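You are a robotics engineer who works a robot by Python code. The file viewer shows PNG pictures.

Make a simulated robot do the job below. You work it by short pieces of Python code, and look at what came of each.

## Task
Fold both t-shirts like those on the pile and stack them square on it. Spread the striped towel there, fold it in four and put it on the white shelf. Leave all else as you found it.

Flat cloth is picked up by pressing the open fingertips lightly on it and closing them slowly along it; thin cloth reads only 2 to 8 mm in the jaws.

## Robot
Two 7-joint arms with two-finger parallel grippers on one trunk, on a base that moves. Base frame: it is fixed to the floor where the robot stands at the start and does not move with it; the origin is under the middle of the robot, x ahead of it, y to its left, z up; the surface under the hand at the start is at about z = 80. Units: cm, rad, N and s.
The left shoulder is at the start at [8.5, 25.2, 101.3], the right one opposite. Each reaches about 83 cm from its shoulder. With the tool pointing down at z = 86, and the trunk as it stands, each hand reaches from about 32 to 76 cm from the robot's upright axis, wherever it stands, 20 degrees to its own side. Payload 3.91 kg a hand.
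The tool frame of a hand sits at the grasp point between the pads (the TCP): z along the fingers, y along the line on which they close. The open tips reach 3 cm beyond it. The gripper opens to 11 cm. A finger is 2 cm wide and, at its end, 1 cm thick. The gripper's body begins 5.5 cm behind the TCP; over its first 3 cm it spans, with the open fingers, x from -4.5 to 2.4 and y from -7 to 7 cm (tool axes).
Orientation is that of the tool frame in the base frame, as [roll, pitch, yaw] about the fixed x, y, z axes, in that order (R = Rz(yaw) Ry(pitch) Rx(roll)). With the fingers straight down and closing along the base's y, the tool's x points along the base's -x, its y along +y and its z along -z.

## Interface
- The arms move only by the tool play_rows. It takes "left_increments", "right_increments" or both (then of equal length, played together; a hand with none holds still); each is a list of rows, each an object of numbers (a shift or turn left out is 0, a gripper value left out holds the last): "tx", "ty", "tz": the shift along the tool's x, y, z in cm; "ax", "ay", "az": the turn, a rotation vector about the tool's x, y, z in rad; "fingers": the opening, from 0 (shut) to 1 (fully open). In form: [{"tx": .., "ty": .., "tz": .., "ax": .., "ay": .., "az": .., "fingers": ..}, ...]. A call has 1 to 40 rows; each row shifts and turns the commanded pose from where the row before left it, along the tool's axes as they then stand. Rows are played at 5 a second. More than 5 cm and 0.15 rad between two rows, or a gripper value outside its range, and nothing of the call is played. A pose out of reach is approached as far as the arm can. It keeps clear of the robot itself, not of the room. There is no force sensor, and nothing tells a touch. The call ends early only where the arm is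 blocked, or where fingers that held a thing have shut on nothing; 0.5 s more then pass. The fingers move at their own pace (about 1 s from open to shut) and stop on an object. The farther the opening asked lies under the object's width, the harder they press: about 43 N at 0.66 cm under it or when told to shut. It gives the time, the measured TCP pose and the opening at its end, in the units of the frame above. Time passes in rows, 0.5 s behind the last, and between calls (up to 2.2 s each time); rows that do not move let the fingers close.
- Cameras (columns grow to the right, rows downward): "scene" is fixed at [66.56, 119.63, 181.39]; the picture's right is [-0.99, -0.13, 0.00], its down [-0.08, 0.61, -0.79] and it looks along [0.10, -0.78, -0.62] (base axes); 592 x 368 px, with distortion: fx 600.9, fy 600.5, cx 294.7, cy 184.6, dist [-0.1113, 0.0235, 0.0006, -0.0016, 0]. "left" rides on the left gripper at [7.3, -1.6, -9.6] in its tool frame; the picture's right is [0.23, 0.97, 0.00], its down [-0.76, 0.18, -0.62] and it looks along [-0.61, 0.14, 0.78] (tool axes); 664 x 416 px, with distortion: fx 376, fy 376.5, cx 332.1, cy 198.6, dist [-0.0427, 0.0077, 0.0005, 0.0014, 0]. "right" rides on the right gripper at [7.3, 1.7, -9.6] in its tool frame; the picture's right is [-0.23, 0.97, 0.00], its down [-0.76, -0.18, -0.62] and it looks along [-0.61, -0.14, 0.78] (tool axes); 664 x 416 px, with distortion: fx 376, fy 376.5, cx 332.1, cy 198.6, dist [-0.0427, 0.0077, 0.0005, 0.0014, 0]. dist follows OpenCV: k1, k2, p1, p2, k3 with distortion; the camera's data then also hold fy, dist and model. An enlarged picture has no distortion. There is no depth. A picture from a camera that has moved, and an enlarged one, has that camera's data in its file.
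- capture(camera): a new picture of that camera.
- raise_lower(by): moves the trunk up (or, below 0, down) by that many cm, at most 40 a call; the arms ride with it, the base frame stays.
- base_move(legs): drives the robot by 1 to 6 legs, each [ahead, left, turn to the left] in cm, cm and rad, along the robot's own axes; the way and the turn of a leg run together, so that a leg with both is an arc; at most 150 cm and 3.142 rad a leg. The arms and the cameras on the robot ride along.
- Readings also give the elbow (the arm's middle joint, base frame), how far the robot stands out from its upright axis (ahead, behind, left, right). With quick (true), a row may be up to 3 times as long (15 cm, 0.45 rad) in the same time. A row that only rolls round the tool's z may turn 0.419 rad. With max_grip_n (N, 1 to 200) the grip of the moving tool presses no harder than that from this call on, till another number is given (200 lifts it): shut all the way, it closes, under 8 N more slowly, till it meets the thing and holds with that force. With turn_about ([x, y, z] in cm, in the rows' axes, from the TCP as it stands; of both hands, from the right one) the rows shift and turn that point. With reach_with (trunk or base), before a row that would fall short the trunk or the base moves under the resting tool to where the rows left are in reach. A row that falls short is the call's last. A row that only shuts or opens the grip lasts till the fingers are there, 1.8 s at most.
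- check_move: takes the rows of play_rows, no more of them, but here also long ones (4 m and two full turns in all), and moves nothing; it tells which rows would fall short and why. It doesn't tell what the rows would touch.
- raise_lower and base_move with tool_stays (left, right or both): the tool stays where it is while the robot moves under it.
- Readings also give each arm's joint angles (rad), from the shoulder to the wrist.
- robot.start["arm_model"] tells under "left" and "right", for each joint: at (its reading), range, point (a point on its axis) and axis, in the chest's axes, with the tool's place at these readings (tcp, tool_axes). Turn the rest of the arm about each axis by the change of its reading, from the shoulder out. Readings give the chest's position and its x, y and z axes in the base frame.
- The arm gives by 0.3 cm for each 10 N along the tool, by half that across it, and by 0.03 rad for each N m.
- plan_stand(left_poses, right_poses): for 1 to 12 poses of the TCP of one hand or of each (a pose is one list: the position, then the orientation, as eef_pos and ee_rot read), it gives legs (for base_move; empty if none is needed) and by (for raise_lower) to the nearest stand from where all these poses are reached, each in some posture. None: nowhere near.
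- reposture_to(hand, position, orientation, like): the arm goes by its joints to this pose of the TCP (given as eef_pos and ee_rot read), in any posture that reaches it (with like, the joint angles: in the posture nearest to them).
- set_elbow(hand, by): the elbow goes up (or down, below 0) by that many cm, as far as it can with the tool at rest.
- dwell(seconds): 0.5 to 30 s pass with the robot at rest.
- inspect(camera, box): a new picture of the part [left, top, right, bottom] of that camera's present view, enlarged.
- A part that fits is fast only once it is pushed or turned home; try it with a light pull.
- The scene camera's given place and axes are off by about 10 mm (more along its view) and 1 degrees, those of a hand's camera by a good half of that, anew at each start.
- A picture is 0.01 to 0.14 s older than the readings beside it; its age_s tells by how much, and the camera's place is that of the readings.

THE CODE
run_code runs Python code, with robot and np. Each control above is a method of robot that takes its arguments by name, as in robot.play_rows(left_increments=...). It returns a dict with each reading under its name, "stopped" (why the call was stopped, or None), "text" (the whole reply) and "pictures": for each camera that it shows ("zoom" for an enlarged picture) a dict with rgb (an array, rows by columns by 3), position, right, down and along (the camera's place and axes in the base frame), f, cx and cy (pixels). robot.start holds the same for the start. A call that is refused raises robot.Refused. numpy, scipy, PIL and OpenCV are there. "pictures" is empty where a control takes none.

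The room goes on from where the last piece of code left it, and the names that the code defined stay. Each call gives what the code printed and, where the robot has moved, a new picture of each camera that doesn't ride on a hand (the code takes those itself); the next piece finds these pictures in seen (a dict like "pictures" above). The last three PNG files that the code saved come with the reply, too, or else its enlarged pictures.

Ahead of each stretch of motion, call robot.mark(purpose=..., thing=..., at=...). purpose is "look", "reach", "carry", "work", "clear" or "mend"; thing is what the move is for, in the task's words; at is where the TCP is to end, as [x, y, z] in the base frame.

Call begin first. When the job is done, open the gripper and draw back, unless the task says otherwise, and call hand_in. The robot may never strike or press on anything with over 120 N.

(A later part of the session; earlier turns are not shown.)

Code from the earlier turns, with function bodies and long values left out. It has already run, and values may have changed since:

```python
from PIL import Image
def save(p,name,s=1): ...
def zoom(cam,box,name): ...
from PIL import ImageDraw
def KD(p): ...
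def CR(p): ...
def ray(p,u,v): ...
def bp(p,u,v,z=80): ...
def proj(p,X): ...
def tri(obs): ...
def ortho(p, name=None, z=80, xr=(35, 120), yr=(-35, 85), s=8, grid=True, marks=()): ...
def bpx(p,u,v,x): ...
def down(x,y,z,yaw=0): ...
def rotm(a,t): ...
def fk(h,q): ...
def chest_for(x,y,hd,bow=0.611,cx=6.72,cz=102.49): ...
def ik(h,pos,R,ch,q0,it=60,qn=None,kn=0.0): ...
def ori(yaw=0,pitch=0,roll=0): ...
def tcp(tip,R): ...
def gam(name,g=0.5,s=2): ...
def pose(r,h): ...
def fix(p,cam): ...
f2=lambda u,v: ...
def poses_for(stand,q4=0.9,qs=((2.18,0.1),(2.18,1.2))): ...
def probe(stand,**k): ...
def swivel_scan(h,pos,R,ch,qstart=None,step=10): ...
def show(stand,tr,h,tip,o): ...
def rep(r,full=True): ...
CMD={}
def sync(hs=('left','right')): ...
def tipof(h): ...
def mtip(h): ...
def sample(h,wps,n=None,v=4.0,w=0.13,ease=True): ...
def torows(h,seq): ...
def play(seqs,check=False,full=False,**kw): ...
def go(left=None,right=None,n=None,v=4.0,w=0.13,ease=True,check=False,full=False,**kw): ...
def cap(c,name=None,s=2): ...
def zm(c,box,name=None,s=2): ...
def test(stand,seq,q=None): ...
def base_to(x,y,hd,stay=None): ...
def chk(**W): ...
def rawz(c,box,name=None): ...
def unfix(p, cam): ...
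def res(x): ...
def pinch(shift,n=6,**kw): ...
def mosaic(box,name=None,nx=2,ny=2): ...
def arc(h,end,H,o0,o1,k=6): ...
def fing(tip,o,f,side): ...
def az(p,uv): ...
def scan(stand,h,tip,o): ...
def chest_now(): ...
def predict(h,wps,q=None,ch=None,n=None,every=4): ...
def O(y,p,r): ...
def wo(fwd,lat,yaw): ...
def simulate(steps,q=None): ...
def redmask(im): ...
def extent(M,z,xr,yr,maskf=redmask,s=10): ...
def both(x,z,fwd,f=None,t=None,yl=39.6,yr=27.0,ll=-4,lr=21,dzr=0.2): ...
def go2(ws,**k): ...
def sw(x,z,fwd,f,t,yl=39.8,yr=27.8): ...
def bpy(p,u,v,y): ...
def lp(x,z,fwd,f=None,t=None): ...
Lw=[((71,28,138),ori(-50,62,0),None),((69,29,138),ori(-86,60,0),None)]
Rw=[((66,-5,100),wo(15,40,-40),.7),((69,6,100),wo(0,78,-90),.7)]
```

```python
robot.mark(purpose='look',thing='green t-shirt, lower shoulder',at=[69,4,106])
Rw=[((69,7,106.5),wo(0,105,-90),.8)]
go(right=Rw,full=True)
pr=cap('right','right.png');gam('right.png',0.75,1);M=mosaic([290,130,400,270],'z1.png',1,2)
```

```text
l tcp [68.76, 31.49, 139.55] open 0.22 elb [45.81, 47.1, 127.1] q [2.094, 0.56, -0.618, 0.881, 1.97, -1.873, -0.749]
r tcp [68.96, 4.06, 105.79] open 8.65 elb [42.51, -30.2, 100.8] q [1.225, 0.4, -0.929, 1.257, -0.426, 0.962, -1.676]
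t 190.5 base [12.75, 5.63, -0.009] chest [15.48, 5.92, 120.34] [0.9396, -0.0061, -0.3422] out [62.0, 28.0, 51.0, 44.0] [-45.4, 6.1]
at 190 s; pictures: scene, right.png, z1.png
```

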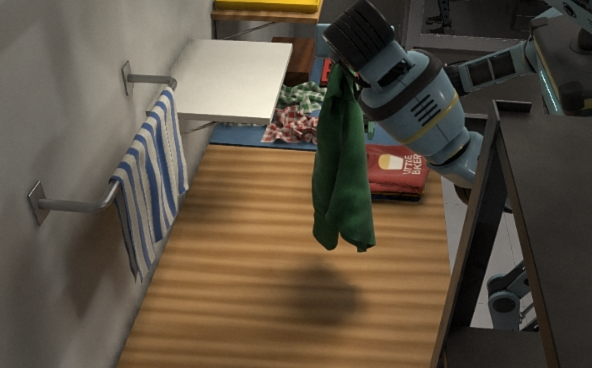

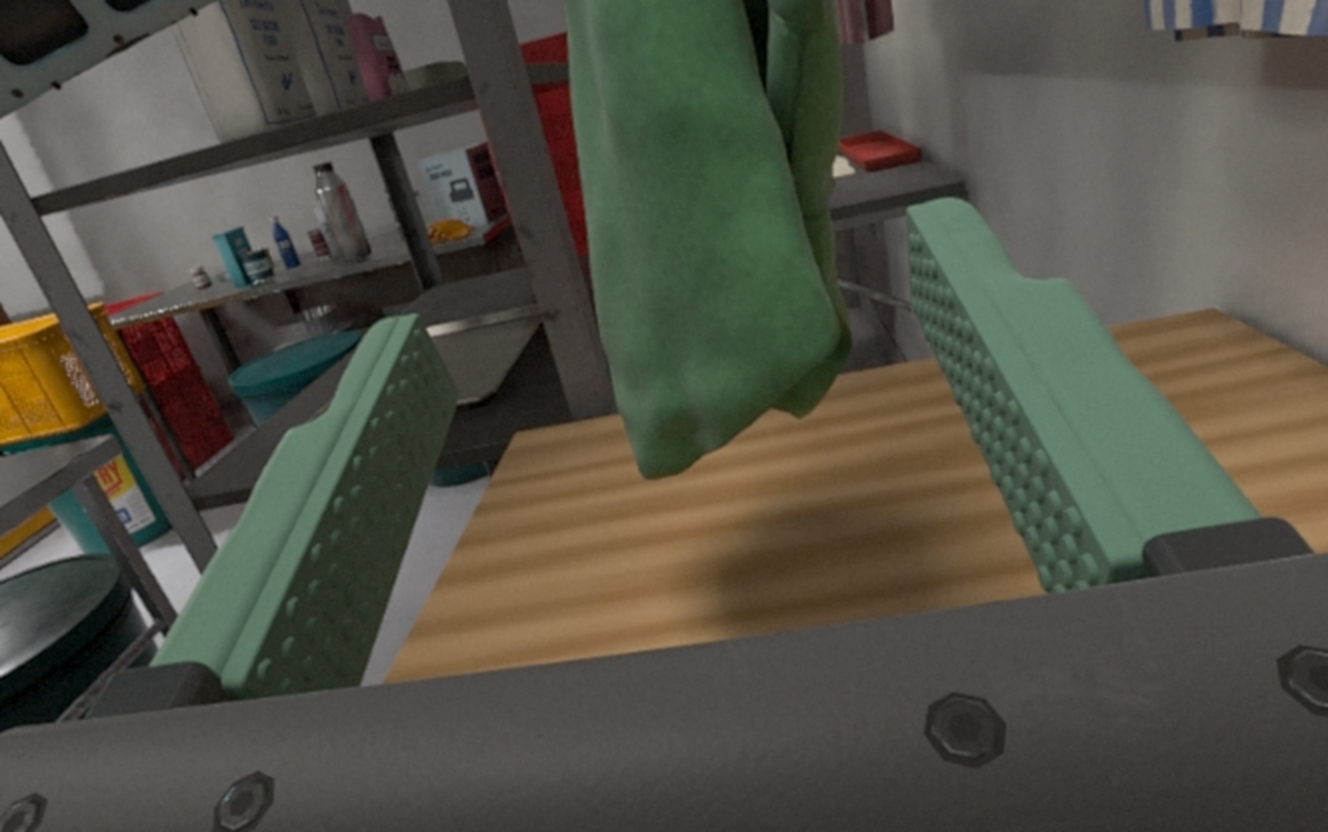

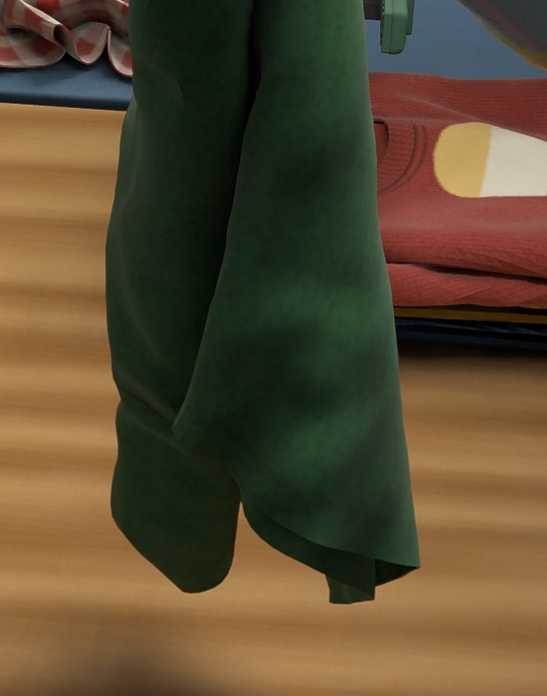

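```python
Zr=zm('right',[330,0,470,130],'z1.png');gam('z1.png',0.7,1)
Zr2=zm('right',[300,100,470,250],'z2.png');gam('z2.png',0.7,1)
print('post1',bpy(pr,*f2(545,250),64),bpy(pr,*f2(500,0),64),'post2',bpy(pr,*f2(120,410),64),bpy(pr,*f2(20,210),64),'shelf',bpy(pr,*f2(40,205),64),bpy(pr,*f2(465,90),64),bpy(pr,*f2(195,495),64))
```

```text
post1 [51.56 64.   97.94] [ 53.77  64.   119.47] post2 [-0.67 64.   91.01] [  0.08  64.   113.44] shelf [  2.54  64.   113.38] [ 48.53  64.   113.31] [ 2.92 64.   79.23]
at 190 s; pictures: z1.png, z2.png
```

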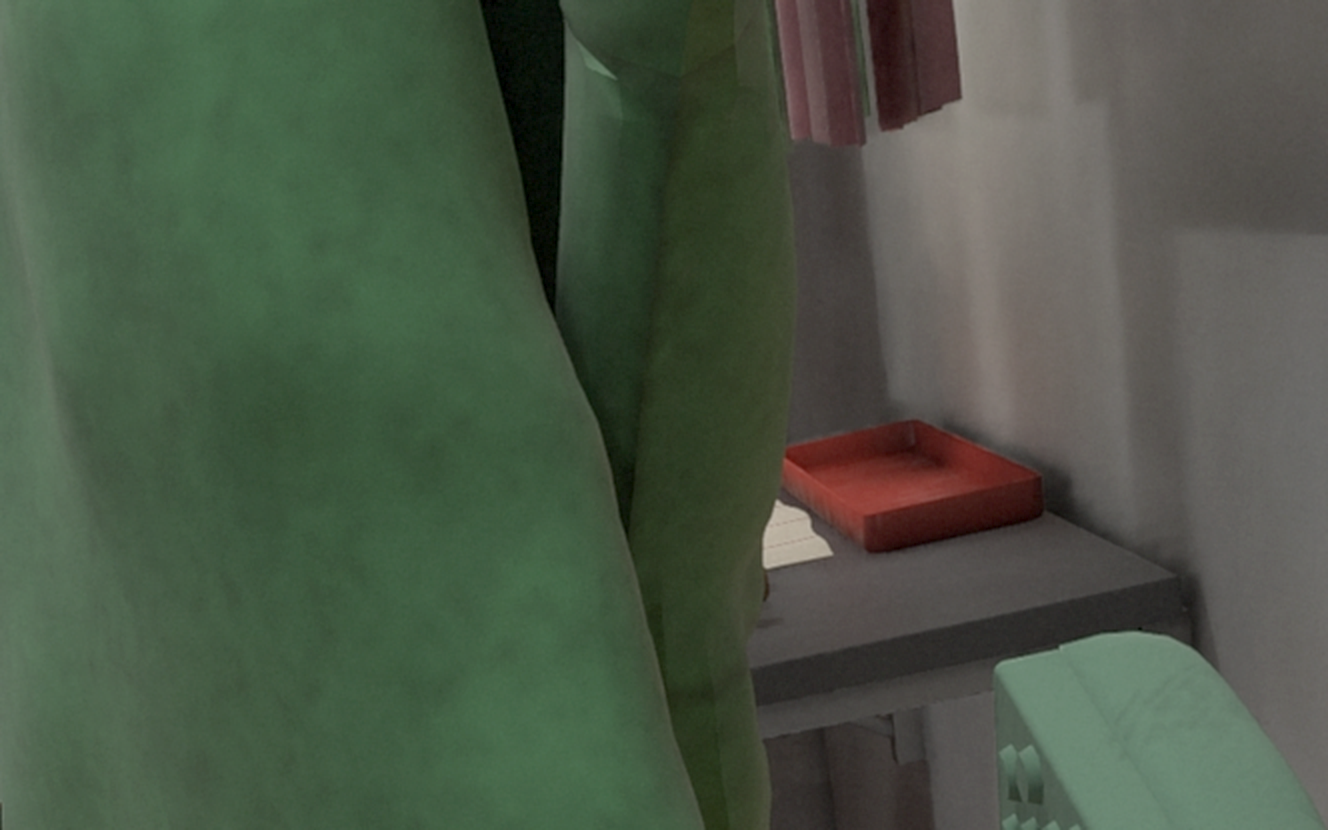

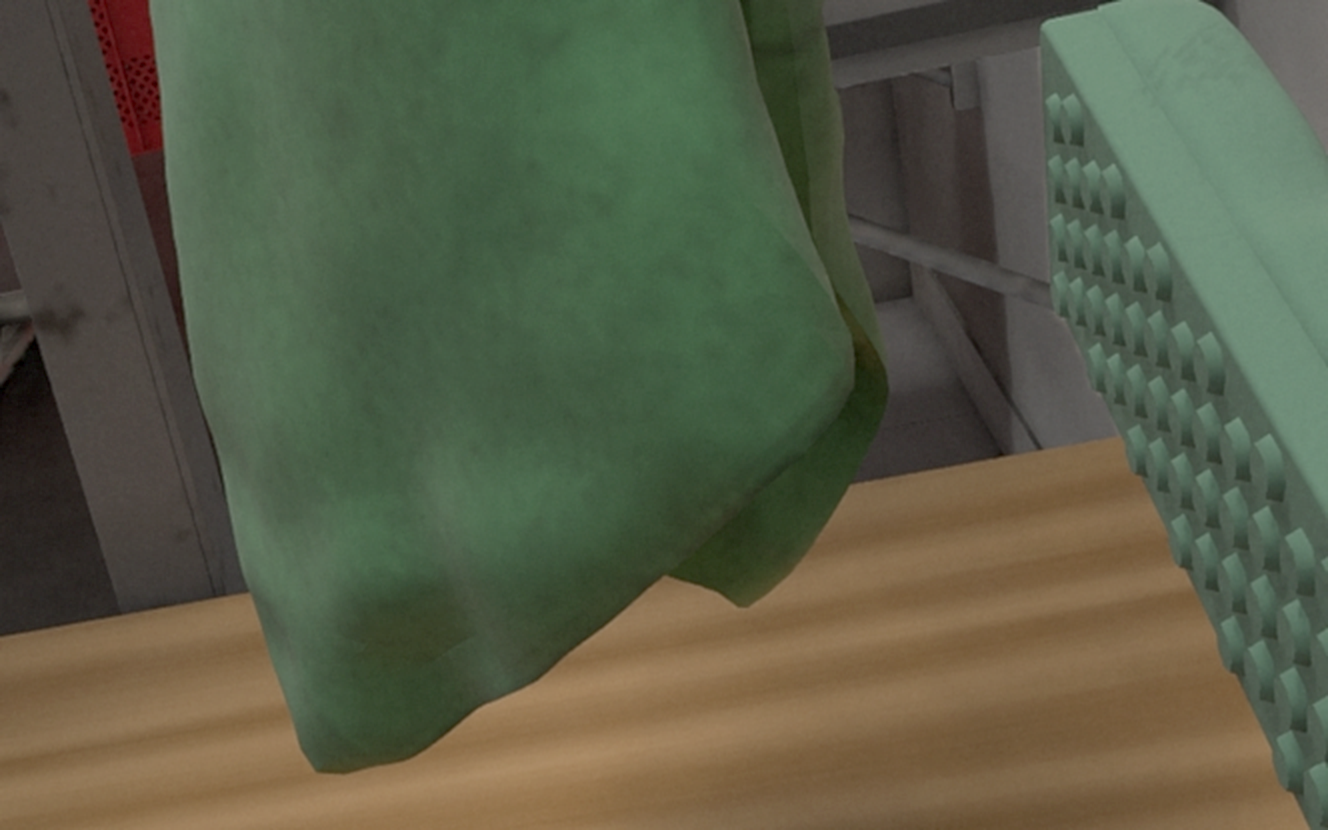

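```python
M0=mosaic([240,30,420,300],None,2,3)
def moved(p,t0,t1,ang):
    R=rotm([0,0,1],np.radians(ang));q=dict(p);q['position']=R@(p['position']-np.array(t0))+np.array(t1)
    for k in('right','down','along'):q[k]=R@p[k]
    return q
for ang in (-65,-76,-85):
    Mq=moved(M0,(75,25,138),(69,29,138),ang);print(ang)
    for n,a,(p,b) in [('colTip',(82,537),(Zr,(590,60))),('shoulder',(188,672),(Zr,(665,700))),('sleeveTip',(255,815),(Zr2,(745,607))),('bodyfold',(82,700),(Zr2,(853,370)))]:
        X,e=tri([(Mq,*a),(p,*f2(*b))]);print(' ',n,X,np.round(e,2))
print('now sleeve tip',tri([(M,195,593),(Zr2,*f2(745,607))]),'hem low',tri([(M,345,603),(Zr2,*f2(325,770))]))
```

```text
-65
  colTip [ 73.58  20.21 110.42] [1.13 1.13]
  shoulder [ 73.43  26.44 103.16] [0.52 0.52]
  sleeveTip [71.73 29.51 92.49] [0.15 0.15]
  bodyfold [74.21 20.56 99.54] [1.09 1.09]
-76
  colTip [ 73.12  19.76 110.78] [0.56 0.56]
  shoulder [ 73.26  25.67 103.38] [0.39 0.39]
  sleeveTip [71.79 29.02 92.64] [0.25 0.25]
  bodyfold [ 73.69  19.82 100.1 ] [0.58 0.58]
-85
  colTip [ 72.79  19.41 111.12] [0.11 0.11]
  shoulder [ 73.11  25.06 103.59] [0.26 0.26]
  sleeveTip [71.81 28.6  92.79] [0.31 0.31]
  bodyfold [ 73.3   19.26 100.61] [0.17 0.17]
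now sleeve tip (array([71.09, 29.84, 92.41]), [0.5369188069712109, 0.5369188069712061]) hem low (array([63.67, 28.32, 91.22]), [0.4835390885949346, 0.4835390885949469])
at 190 s; pictures: 468_zoom.png, 469_zoom.png, 470_zoom.png
```

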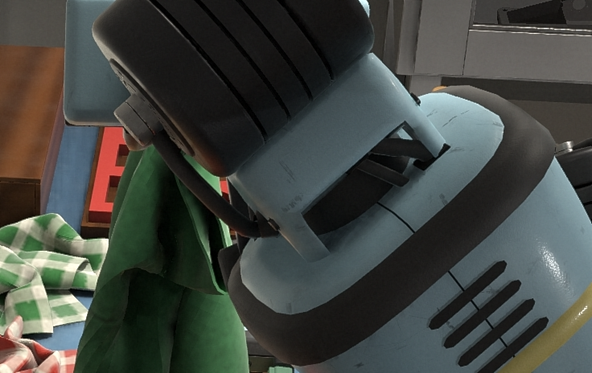

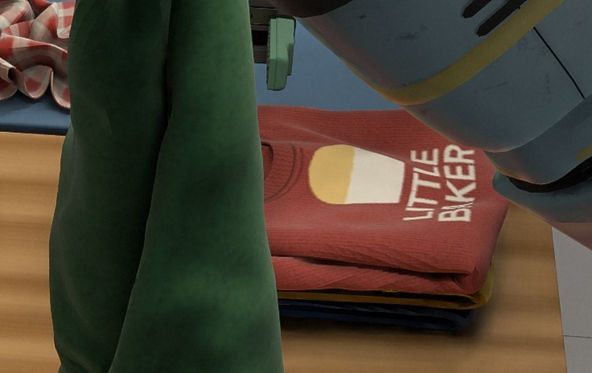

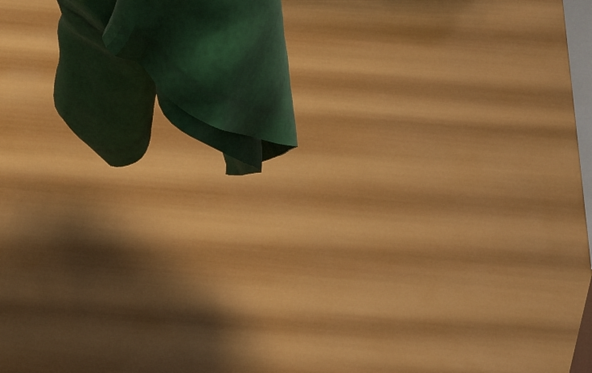

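```python
def Rz(a):return rotm([0,0,1],np.radians(a))
robot.mark(purpose='reach',thing='green t-shirt, lower shoulder',at=[68,9,105])
Lw=[((62,29,138),ori(-108,55,0),None)]
Rw=[((68,11,105.5),Rz(15)@wo(0,100,-90),.4)]
predict('left',Lw);predict('right',Rw)
go(left=Lw,right=Rw,full=True,n=10)
robot.dwell(seconds=1.0)
pr=cap('right','right.png');gam('right.png',0.75,1);M=mosaic([300,110,420,270],'z1.png',1,2)
```

```text
l 3 tip [ 62.  29. 138.] elb [ 43.  49. 132.] wr [ 68.  46. 151.] q [ 2.36  0.65 -1.29  0.85  2.58 -1.98 -1.06] 
r 2 tip [ 68.  11. 106.] elb [ 46. -24. 104.] wr [ 74. -10. 102.] q [ 1.39  0.22 -1.04  0.93 -0.46  1.28 -1.65] 
l tcp [62.72, 31.27, 139.79] open 0.22 elb [43.6, 48.39, 131.29] q [2.299, 0.632, -1.126, 0.855, 2.477, -2.014, -0.995]
r tcp [68.72, 8.1, 105.03] open 4.36 elb [46.4, -24.4, 104.2] q [1.389, 0.225, -1.04, 0.93, -0.45, 1.278, -1.651]
t 193.0 base [12.75, 5.63, -0.009] chest [15.5, 5.91, 120.32] [0.9394, -0.0061, -0.3427] out [66.0, 28.0, 50.0, 38.0] [-45.4, 6.1]
at 194 s; pictures: scene, right.png, z1.png
```

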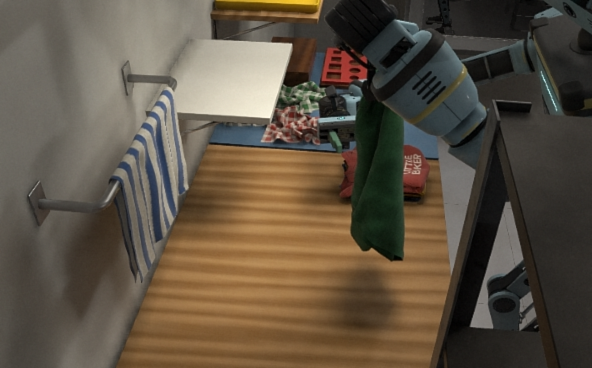

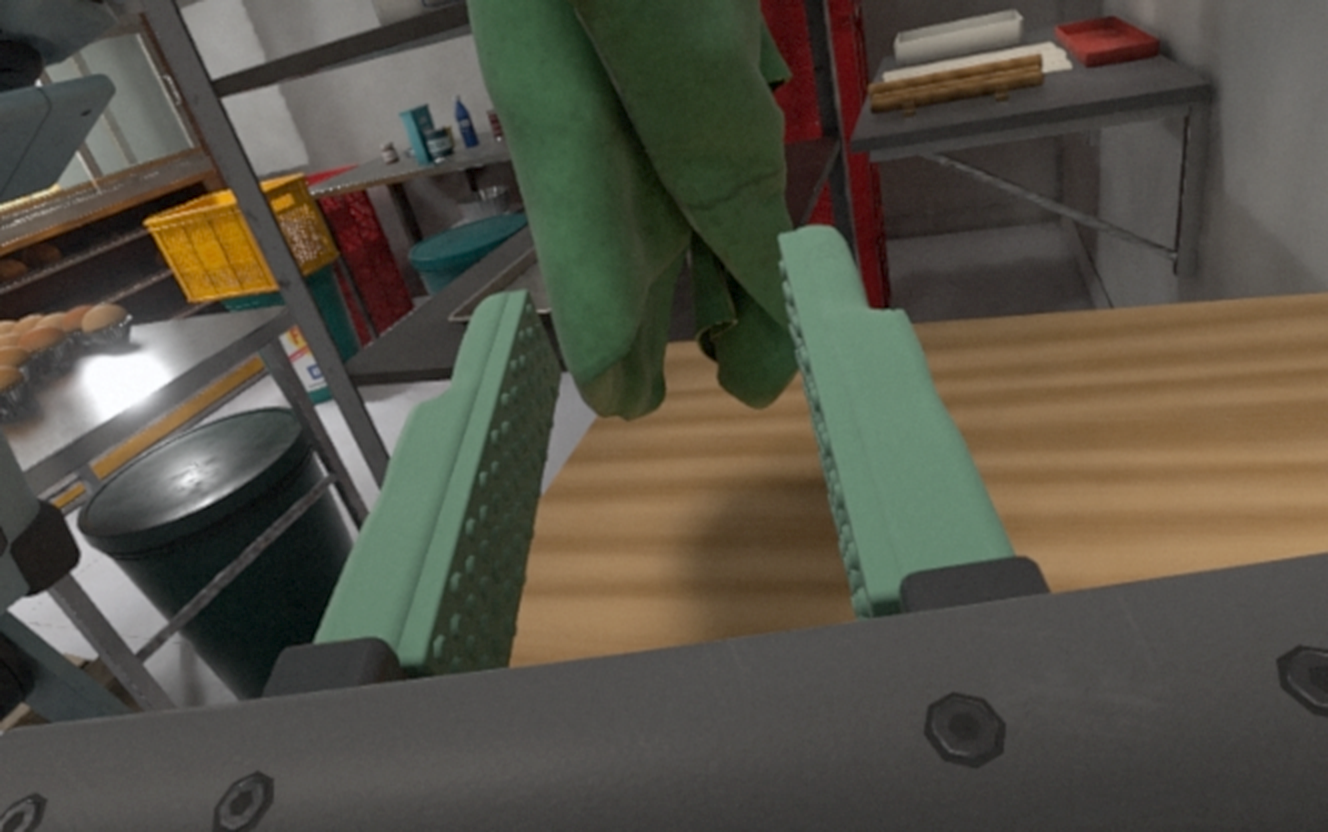

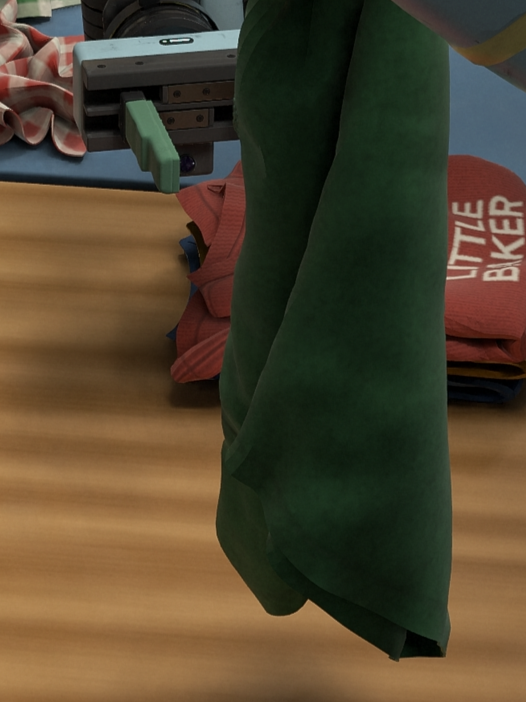

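```python
def onray(p,uv,X):
    d=ray(p,*uv);o=p['position'];return o+d*((np.array(X)-o)@d)
sh=onray(pr,f2(690,208),(64.3,23.8,103.6));e2=onray(pr,f2(620,95),(63,21,107.5));print(sh,e2)
Rg=Rz(12)@wo(0,92,-90)
g=sh+np.array([0.45,1.3,1.0]);print(g)
go(right=[(g-5*Rg[:,2],Rg,.42)],n=6)
pr=cap('right','right.png');gam('right.png',0.75,1)
I=Image.open('right.png');d=ImageDraw.Draw(I)
for X in (sh,g):
    u,v=proj(pr,X)[0]*2;d.ellipse([u-5,v-5,u+5,v+5],outline=(255,0,0))
I.save('right.png')
```

```text
[ 64.38  23.86 103.74] [ 63.81  21.39 108.11]
[ 64.83  25.16 104.74]
l tcp [62.73, 31.27, 139.76] open 0.22 elb [43.6, 48.39, 131.29] 
r tcp [66.47, 17.31, 104.47] open 4.66 elb [46.89, -21.31, 104.62]
at 196 s; pictures: scene, right.png
```

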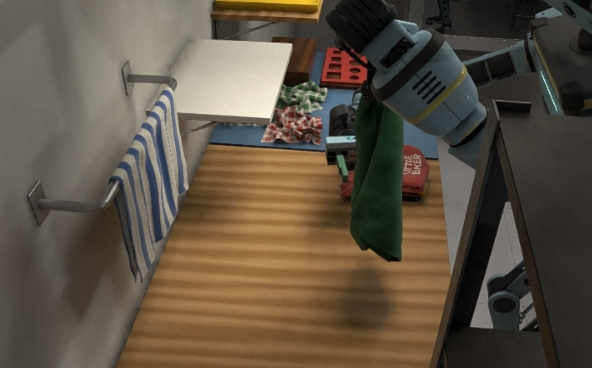

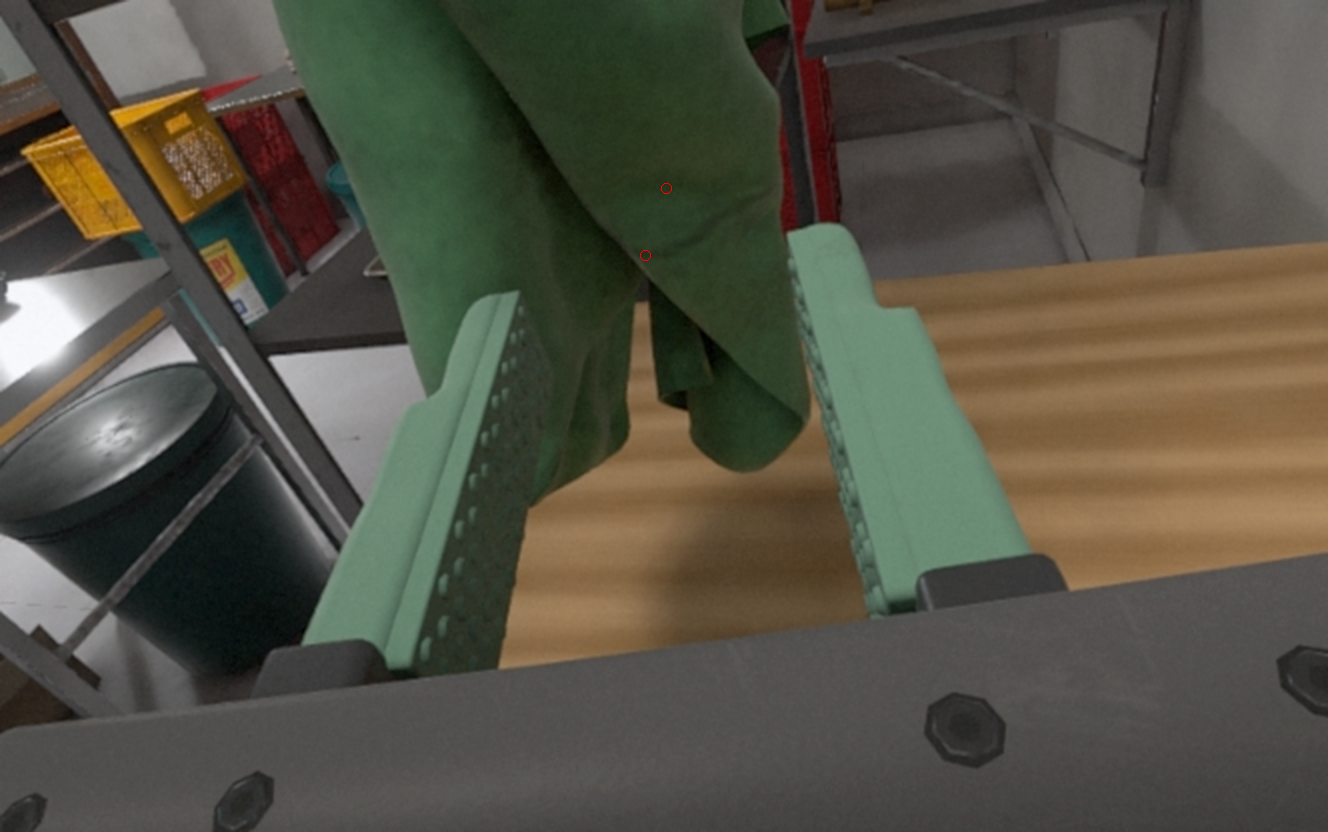

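```python
go(right=[(g+0.2*Rg[:,2],Rg,None)],n=5)
pr=cap('right','z1.png',1);gam('z1.png',0.75,1)
robot.mark(purpose='work',thing='green t-shirt, take the shoulder',at=list(CMD['right'][0]))
go(right=[(None,None,0)],n=5)
pr=cap('right','right.png');gam('right.png',0.75,1)
```

```text
l tcp [62.74, 31.29, 139.76] open 0.22 elb [43.6, 48.39, 131.29] 
r tcp [65.37, 22.48, 104.63] open 4.66 elb [47.07, -17.5, 104.8] 
l tcp [62.74, 31.28, 139.76] open 0.22 elb [43.6, 48.39, 131.29] 
r tcp [65.4, 22.42, 104.61] open 0.24 elb [47.07, -17.5, 104.8]
at 202 s; pictures: scene, z1.png, right.png
```

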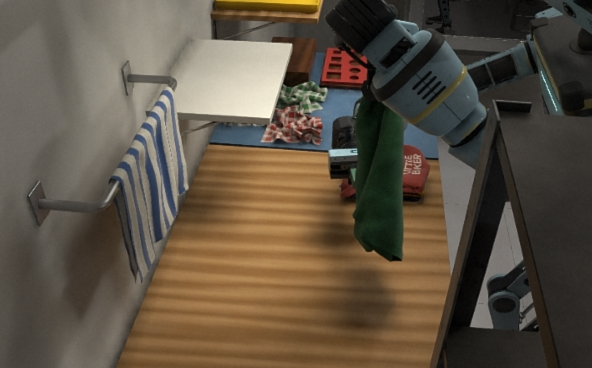

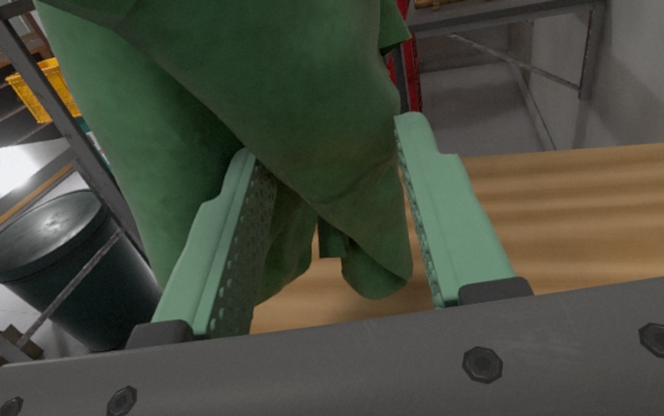

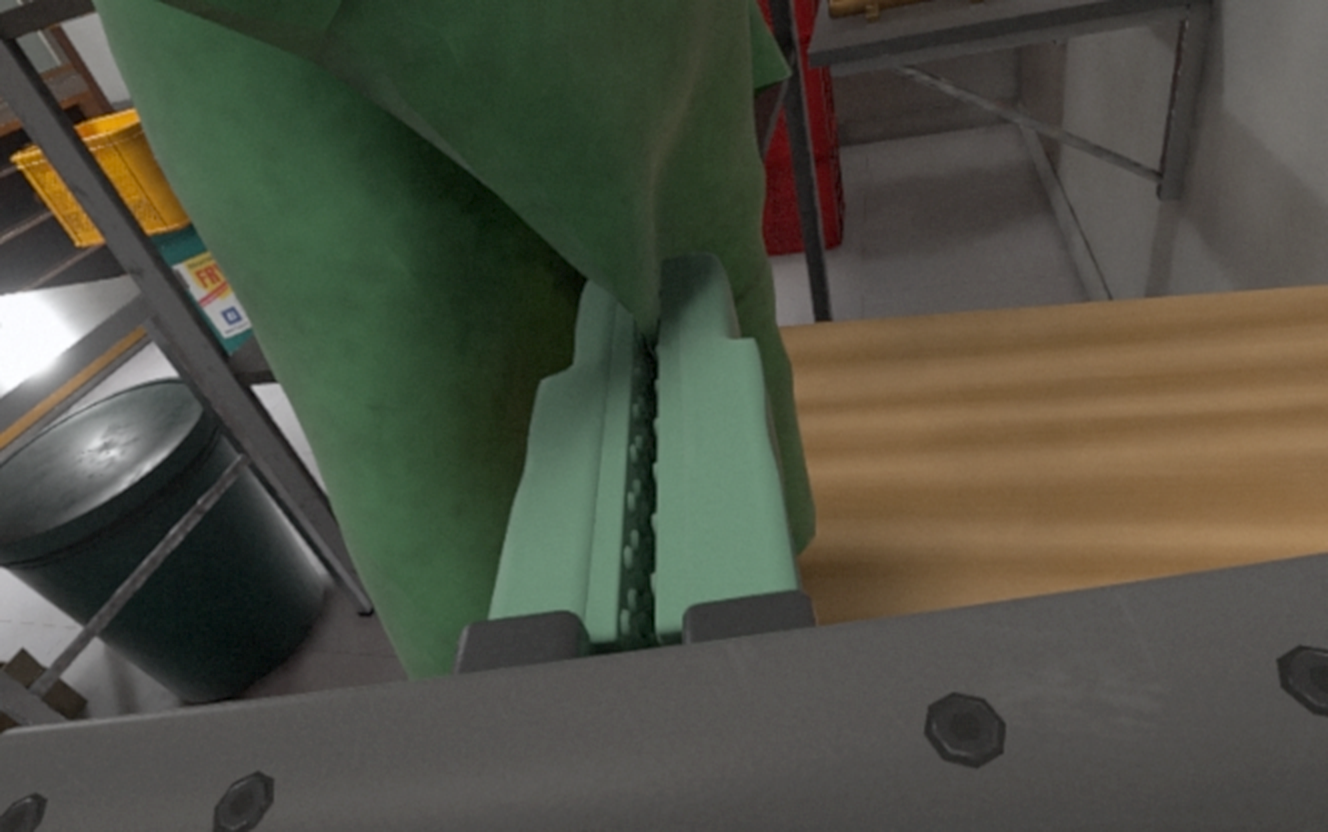

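```python
robot.mark(purpose='work',thing='green t-shirt, open it out',at=[67,8,137])
Rw=[((65,18,114),wo(0,80,-90),None,1),((66,10,127),wo(5,62,-90),None,2.2),((67,10,135),wo(10,50,-90),None,3.2)]
Lw=[((63,33,140),ori(-95,48,0),None,1),((66,38,134),ori(-85,38,0),None,2.2),((67,38,122),ori(-85,38,0),None,3.2)]
predict('left',Lw,n=16);predict('right',Rw,n=16)
go(left=Lw,right=Rw,n=16,check=True)
```

```text
l 3 tip [ 63.  32. 140.] elb [ 41.  49. 135.] wr [ 65.  48. 154.] q [ 2.47  0.67 -1.38  0.8   2.51 -1.99 -1.01] 
l 7 tip [ 64.  36. 138.] elb [ 40.  50. 136.] wr [ 65.  51. 154.] q [ 2.54  0.7  -1.52  0.76  2.42 -1.98 -1.05] 
l 11 tip [ 66.  38. 131.] elb [ 39.  53. 133.] wr [ 65.  51. 148.] q [ 2.47  0.82 -1.58  0.98  2.33 -1.83 -1.03] 
l 15 tip [ 67.  38. 122.] elb [ 38.  57. 128.] wr [ 66.  51. 139.] q [ 2.33  0.96 -1.61  1.21  2.3  -1.64 -1.07] 
r 3 tip [ 65.  20. 111.] elb [ 48. -26. 110.] wr [ 66.  -2. 113.] q [ 1.6   0.3  -1.27  1.41 -0.71  0.65 -1.19] 
r 7 tip [ 65.  13. 121.] elb [ 47. -33. 122.] wr [ 64.  -8. 128.] q [ 2.    0.51 -1.44  1.58 -0.77  0.66 -0.78] 
r 11 tip [ 66.  10. 130.] elb [ 46. -32. 132.] wr [ 64.  -9. 141.] q [ 2.31  0.46 -1.5   1.42 -0.79  0.93 -0.59] 
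r 15 tip [ 67.  10. 135.] elb [ 45. -28. 137.] wr [ 63.  -7. 149.] q [ 2.47  0.35 -1.53  1.22 -0.81  1.12 -0.55] 
check: every row is in reach
at 202 s; pictures: scene
```

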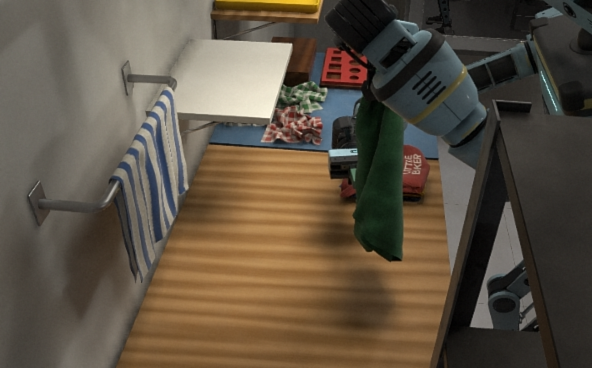

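```python
Rw=[((65,17,114),wo(0,80,-90),None,1),((66,8,127),wo(5,62,-90),None,2.2),((68,7,135),wo(10,50,-90),None,3.2)]
Lw=[((63,31,140),ori(-95,48,0),None,1),((67,35,134),ori(-85,38,0),None,2.2),((69,35,121),ori(-85,38,0),None,3.2)]
go(left=Lw,right=Rw,n=17,full=True)
robot.dwell(seconds=1.0)
M=mosaic([270,10,420,270],'z1.png',2,3);pr=cap('right','right.png');gam('right.png',0.75,1);pl=cap('left','left.png');gam('left.png',0.75,1)
```

```text
l tcp [68.78, 36.76, 123.44] open 0.22 elb [40.51, 54.7, 125.32] q [2.131, 0.874, -1.307, 1.19, 2.138, -1.682, -0.981]
r tcp [67.4, 4.67, 136.9] open 0.24 elb [44.51, -29.49, 135.91] q [2.45, 0.396, -1.517, 1.203, -0.81, 1.171, -0.593]
t 205.9 base [12.75, 5.63, -0.009] chest [15.48, 5.9, 120.32] [0.9394, -0.0061, -0.3427] out [61.0, 28.0, 56.0, 42.0] [-45.4, 6.1]
  dev left [-0.06 -0.08  0.08]
at 208 s; pictures: scene, z1.png, right.png, left.png
```

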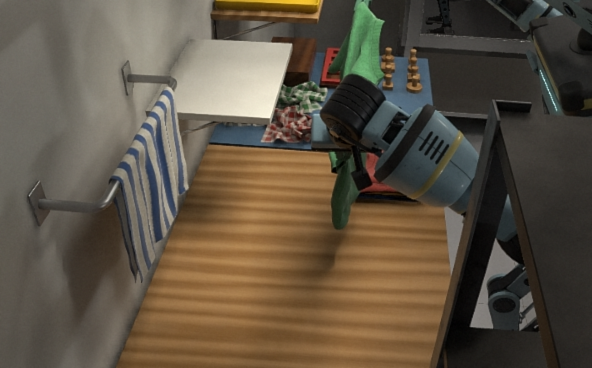

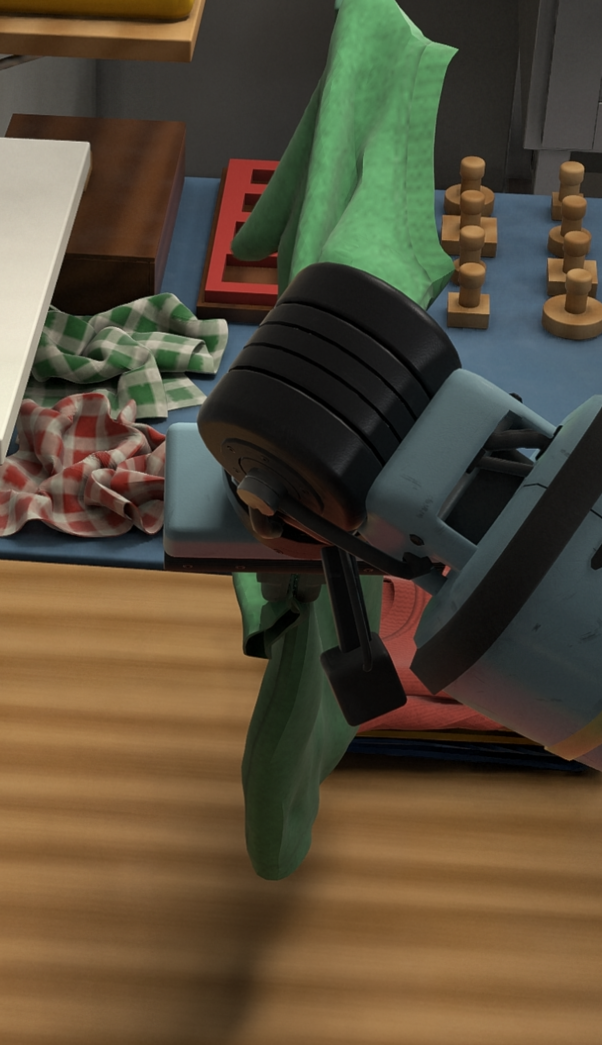

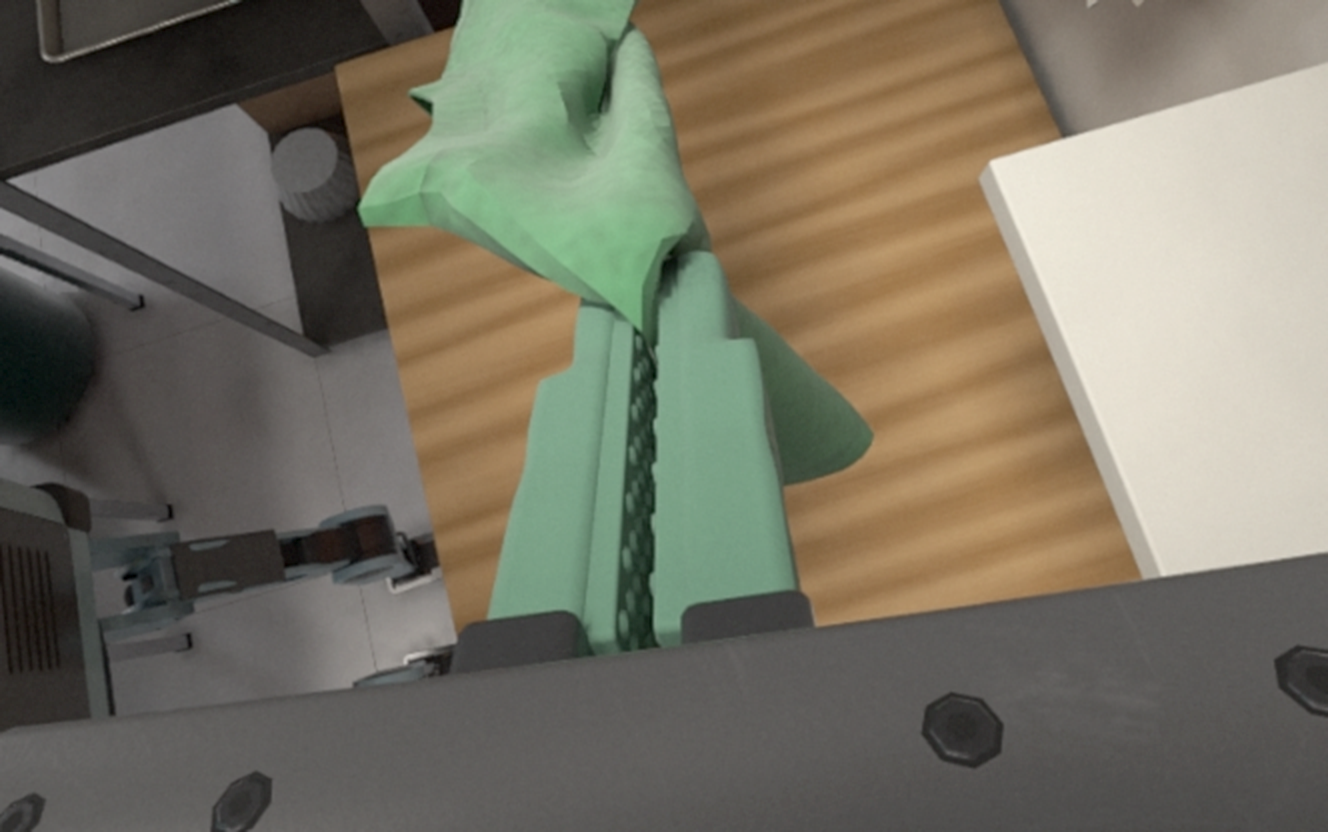

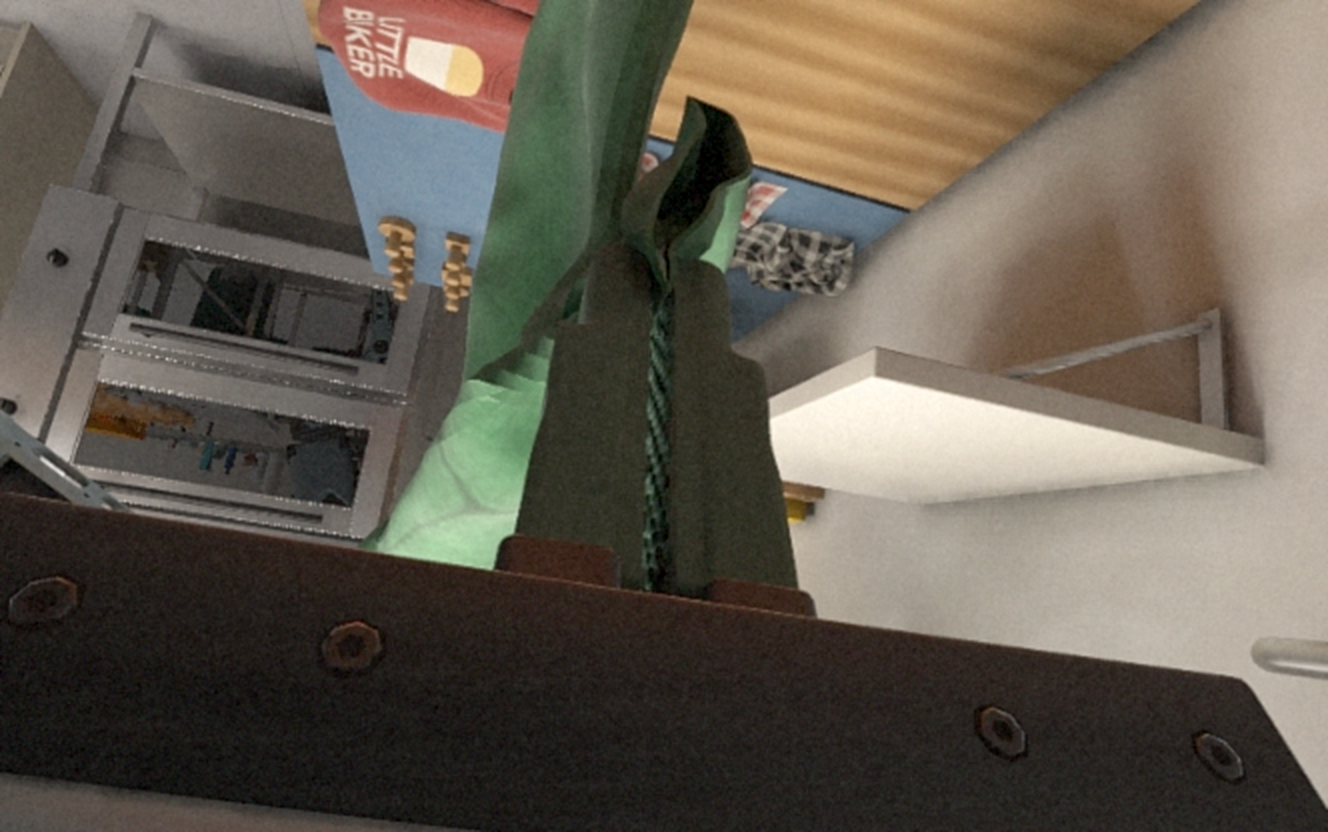

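```python
robot.mark(purpose='reach',thing='green t-shirt, second shoulder',at=[70,32,109])
Lw=[((70,28,112),ori(-88,50,0),None),((70,18,105),ori(-90,62,0),None)]
predict('left',Lw)
go(left=Lw,v=3.5)
go(left=[((70,18,105),None,.5,1.5),((70,27,107.5),ori(-90,72,0),.5,4)],n=8,full=True)
robot.dwell(seconds=1.0)
M=mosaic([290,5,420,230],'z1.png',2,3);pr=cap('right','right.png');gam('right.png',0.75,1);pl=cap('left','left.png');gam('left.png',0.75,1)
```

```text
l 3 tip [ 70.  28. 112.] elb [ 41.  55. 119.] wr [ 69.  45. 126.] q [ 1.86  0.88 -1.28  1.33  2.25 -1.37 -1.08] 
l 7 tip [ 70.  18. 105.] elb [ 43.  52. 113.] wr [ 70.  37. 115.] q [ 1.64  0.77 -1.25  1.39  2.32 -1.1  -1.19] 
l tcp [69.93, 20.58, 106.52] open 0.22 elb [42.81, 52.11, 113.59] 
r tcp [67.4, 4.68, 136.9] open 0.24 elb [44.51, -29.49, 135.91] 
  dev left [-0.07 -0.07  0.11]
l tcp [69.89, 29.82, 108.46] open 5.52 elb [39.79, 54.88, 112.62] q [1.557, 0.881, -1.124, 1.262, 2.524, -1.288, -1.384]
r tcp [67.42, 4.66, 136.87] open 0.24 elb [44.5, -29.61, 135.9] q [2.449, 0.396, -1.517, 1.203, -0.808, 1.171, -0.593]
t 213.4 base [12.75, 5.62, -0.009] chest [15.49, 5.9, 120.34] [0.9396, -0.0061, -0.3423] out [62.0, 28.0, 57.0, 42.0] [-45.4, 6.1]
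at 215 s; pictures: scene, z1.png, right.png, left.png
```

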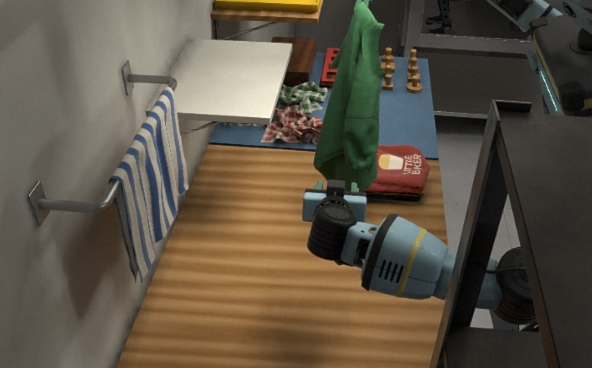

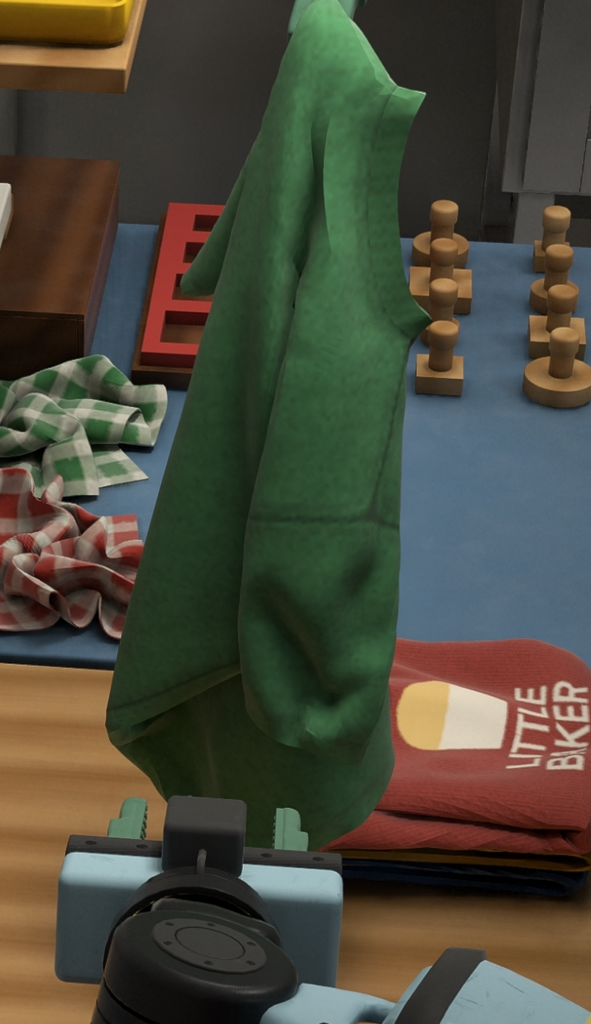

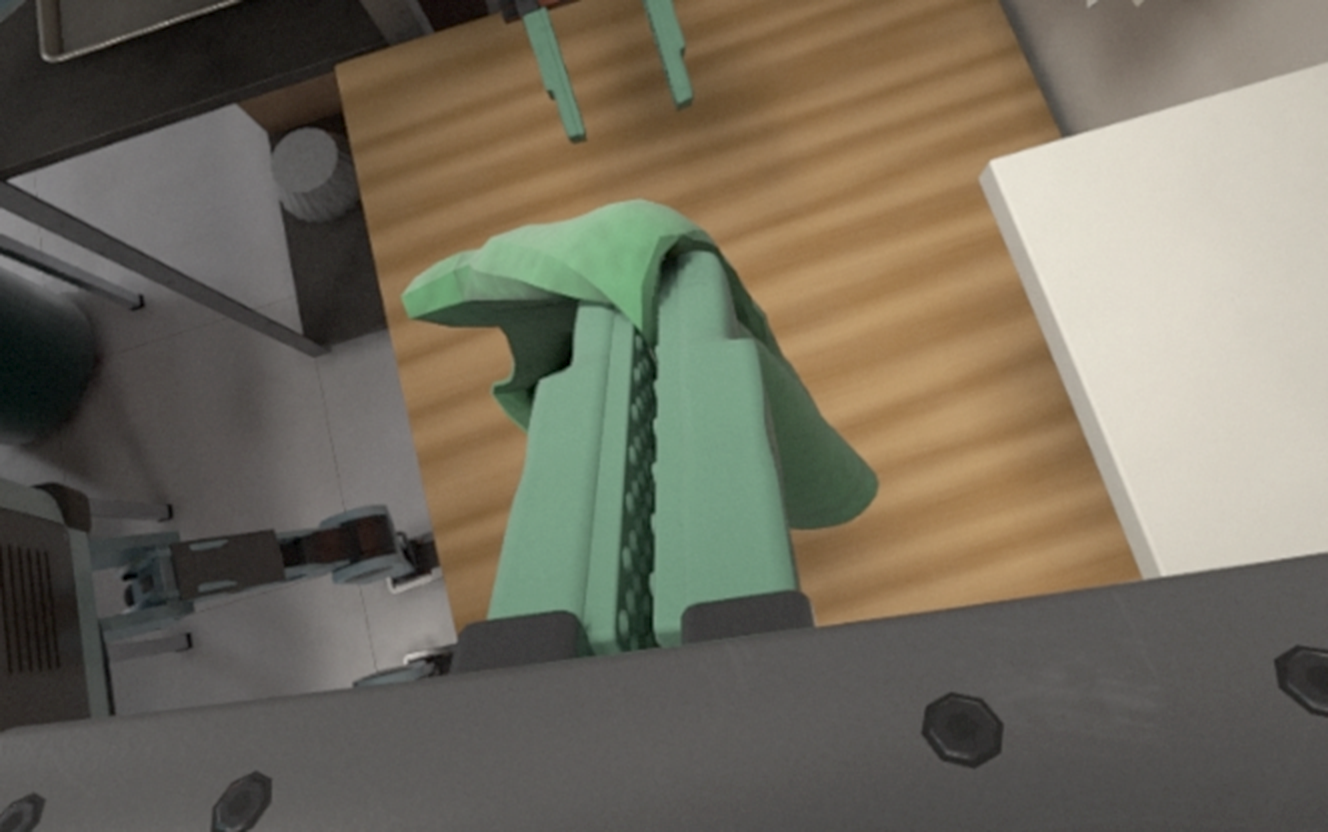

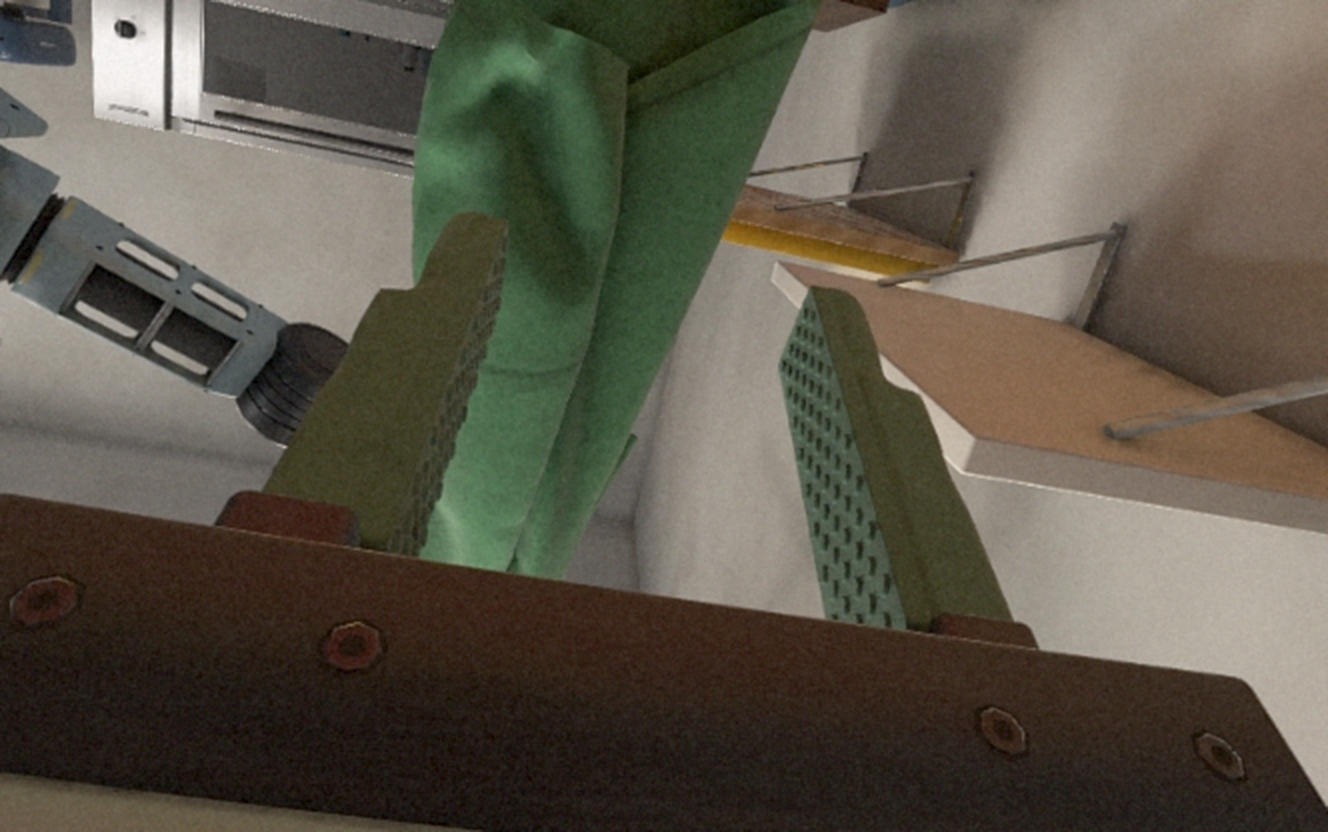

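```python
c1=tri([(M,425,95),(pr,*f2(403,298))]);c2=tri([(M,430,320),(pr,*f2(495,390))]);a1=tri([(M,250,520),(pl,*f2(582,368))]);cu=tri([(M,243,680),(pl,*f2(628,68))]);hm=tri([(M,107,732),(pl,*f2(812,12))])
print(c1,c2,a1,cu,hm,sep='\n')
for y in (2,4,6,8,10):print(y,bpy(M,373,518,y),bpy(M,398,525,y))
print(bp(pl,*f2(490,370),a1[0][2]))
```

```text
(array([ 63.06,   9.01, 133.81]), [0.23647258567469034, 0.2364725856746661])
(array([ 61.95,   9.67, 123.47]), [0.11932809452711957, 0.11932809452711206])
(array([ 69.43,  12.91, 114.31]), [0.021355112326711587, 0.021355112326700093])
(array([ 69.13,   9.93, 103.09]), [0.2124070802620759, 0.21240708026206662])
(array([75.67, 10.05, 99.46]), [0.4077605172018423, 0.4077605172018414])
2 [ 63.5    2.   108.11] [ 62.21   2.   107.8 ]
4 [ 63.56   4.   109.35] [ 62.29   4.   109.04]
6 [ 63.62   6.   110.59] [ 62.37   6.   110.29]
8 [ 63.68   8.   111.83] [ 62.45   8.   111.53]
10 [ 63.73  10.   113.07] [ 62.53  10.   112.78]
[ 66.08  15.   114.31]
at 215 s; pictures: none, as the robot has not moved
```

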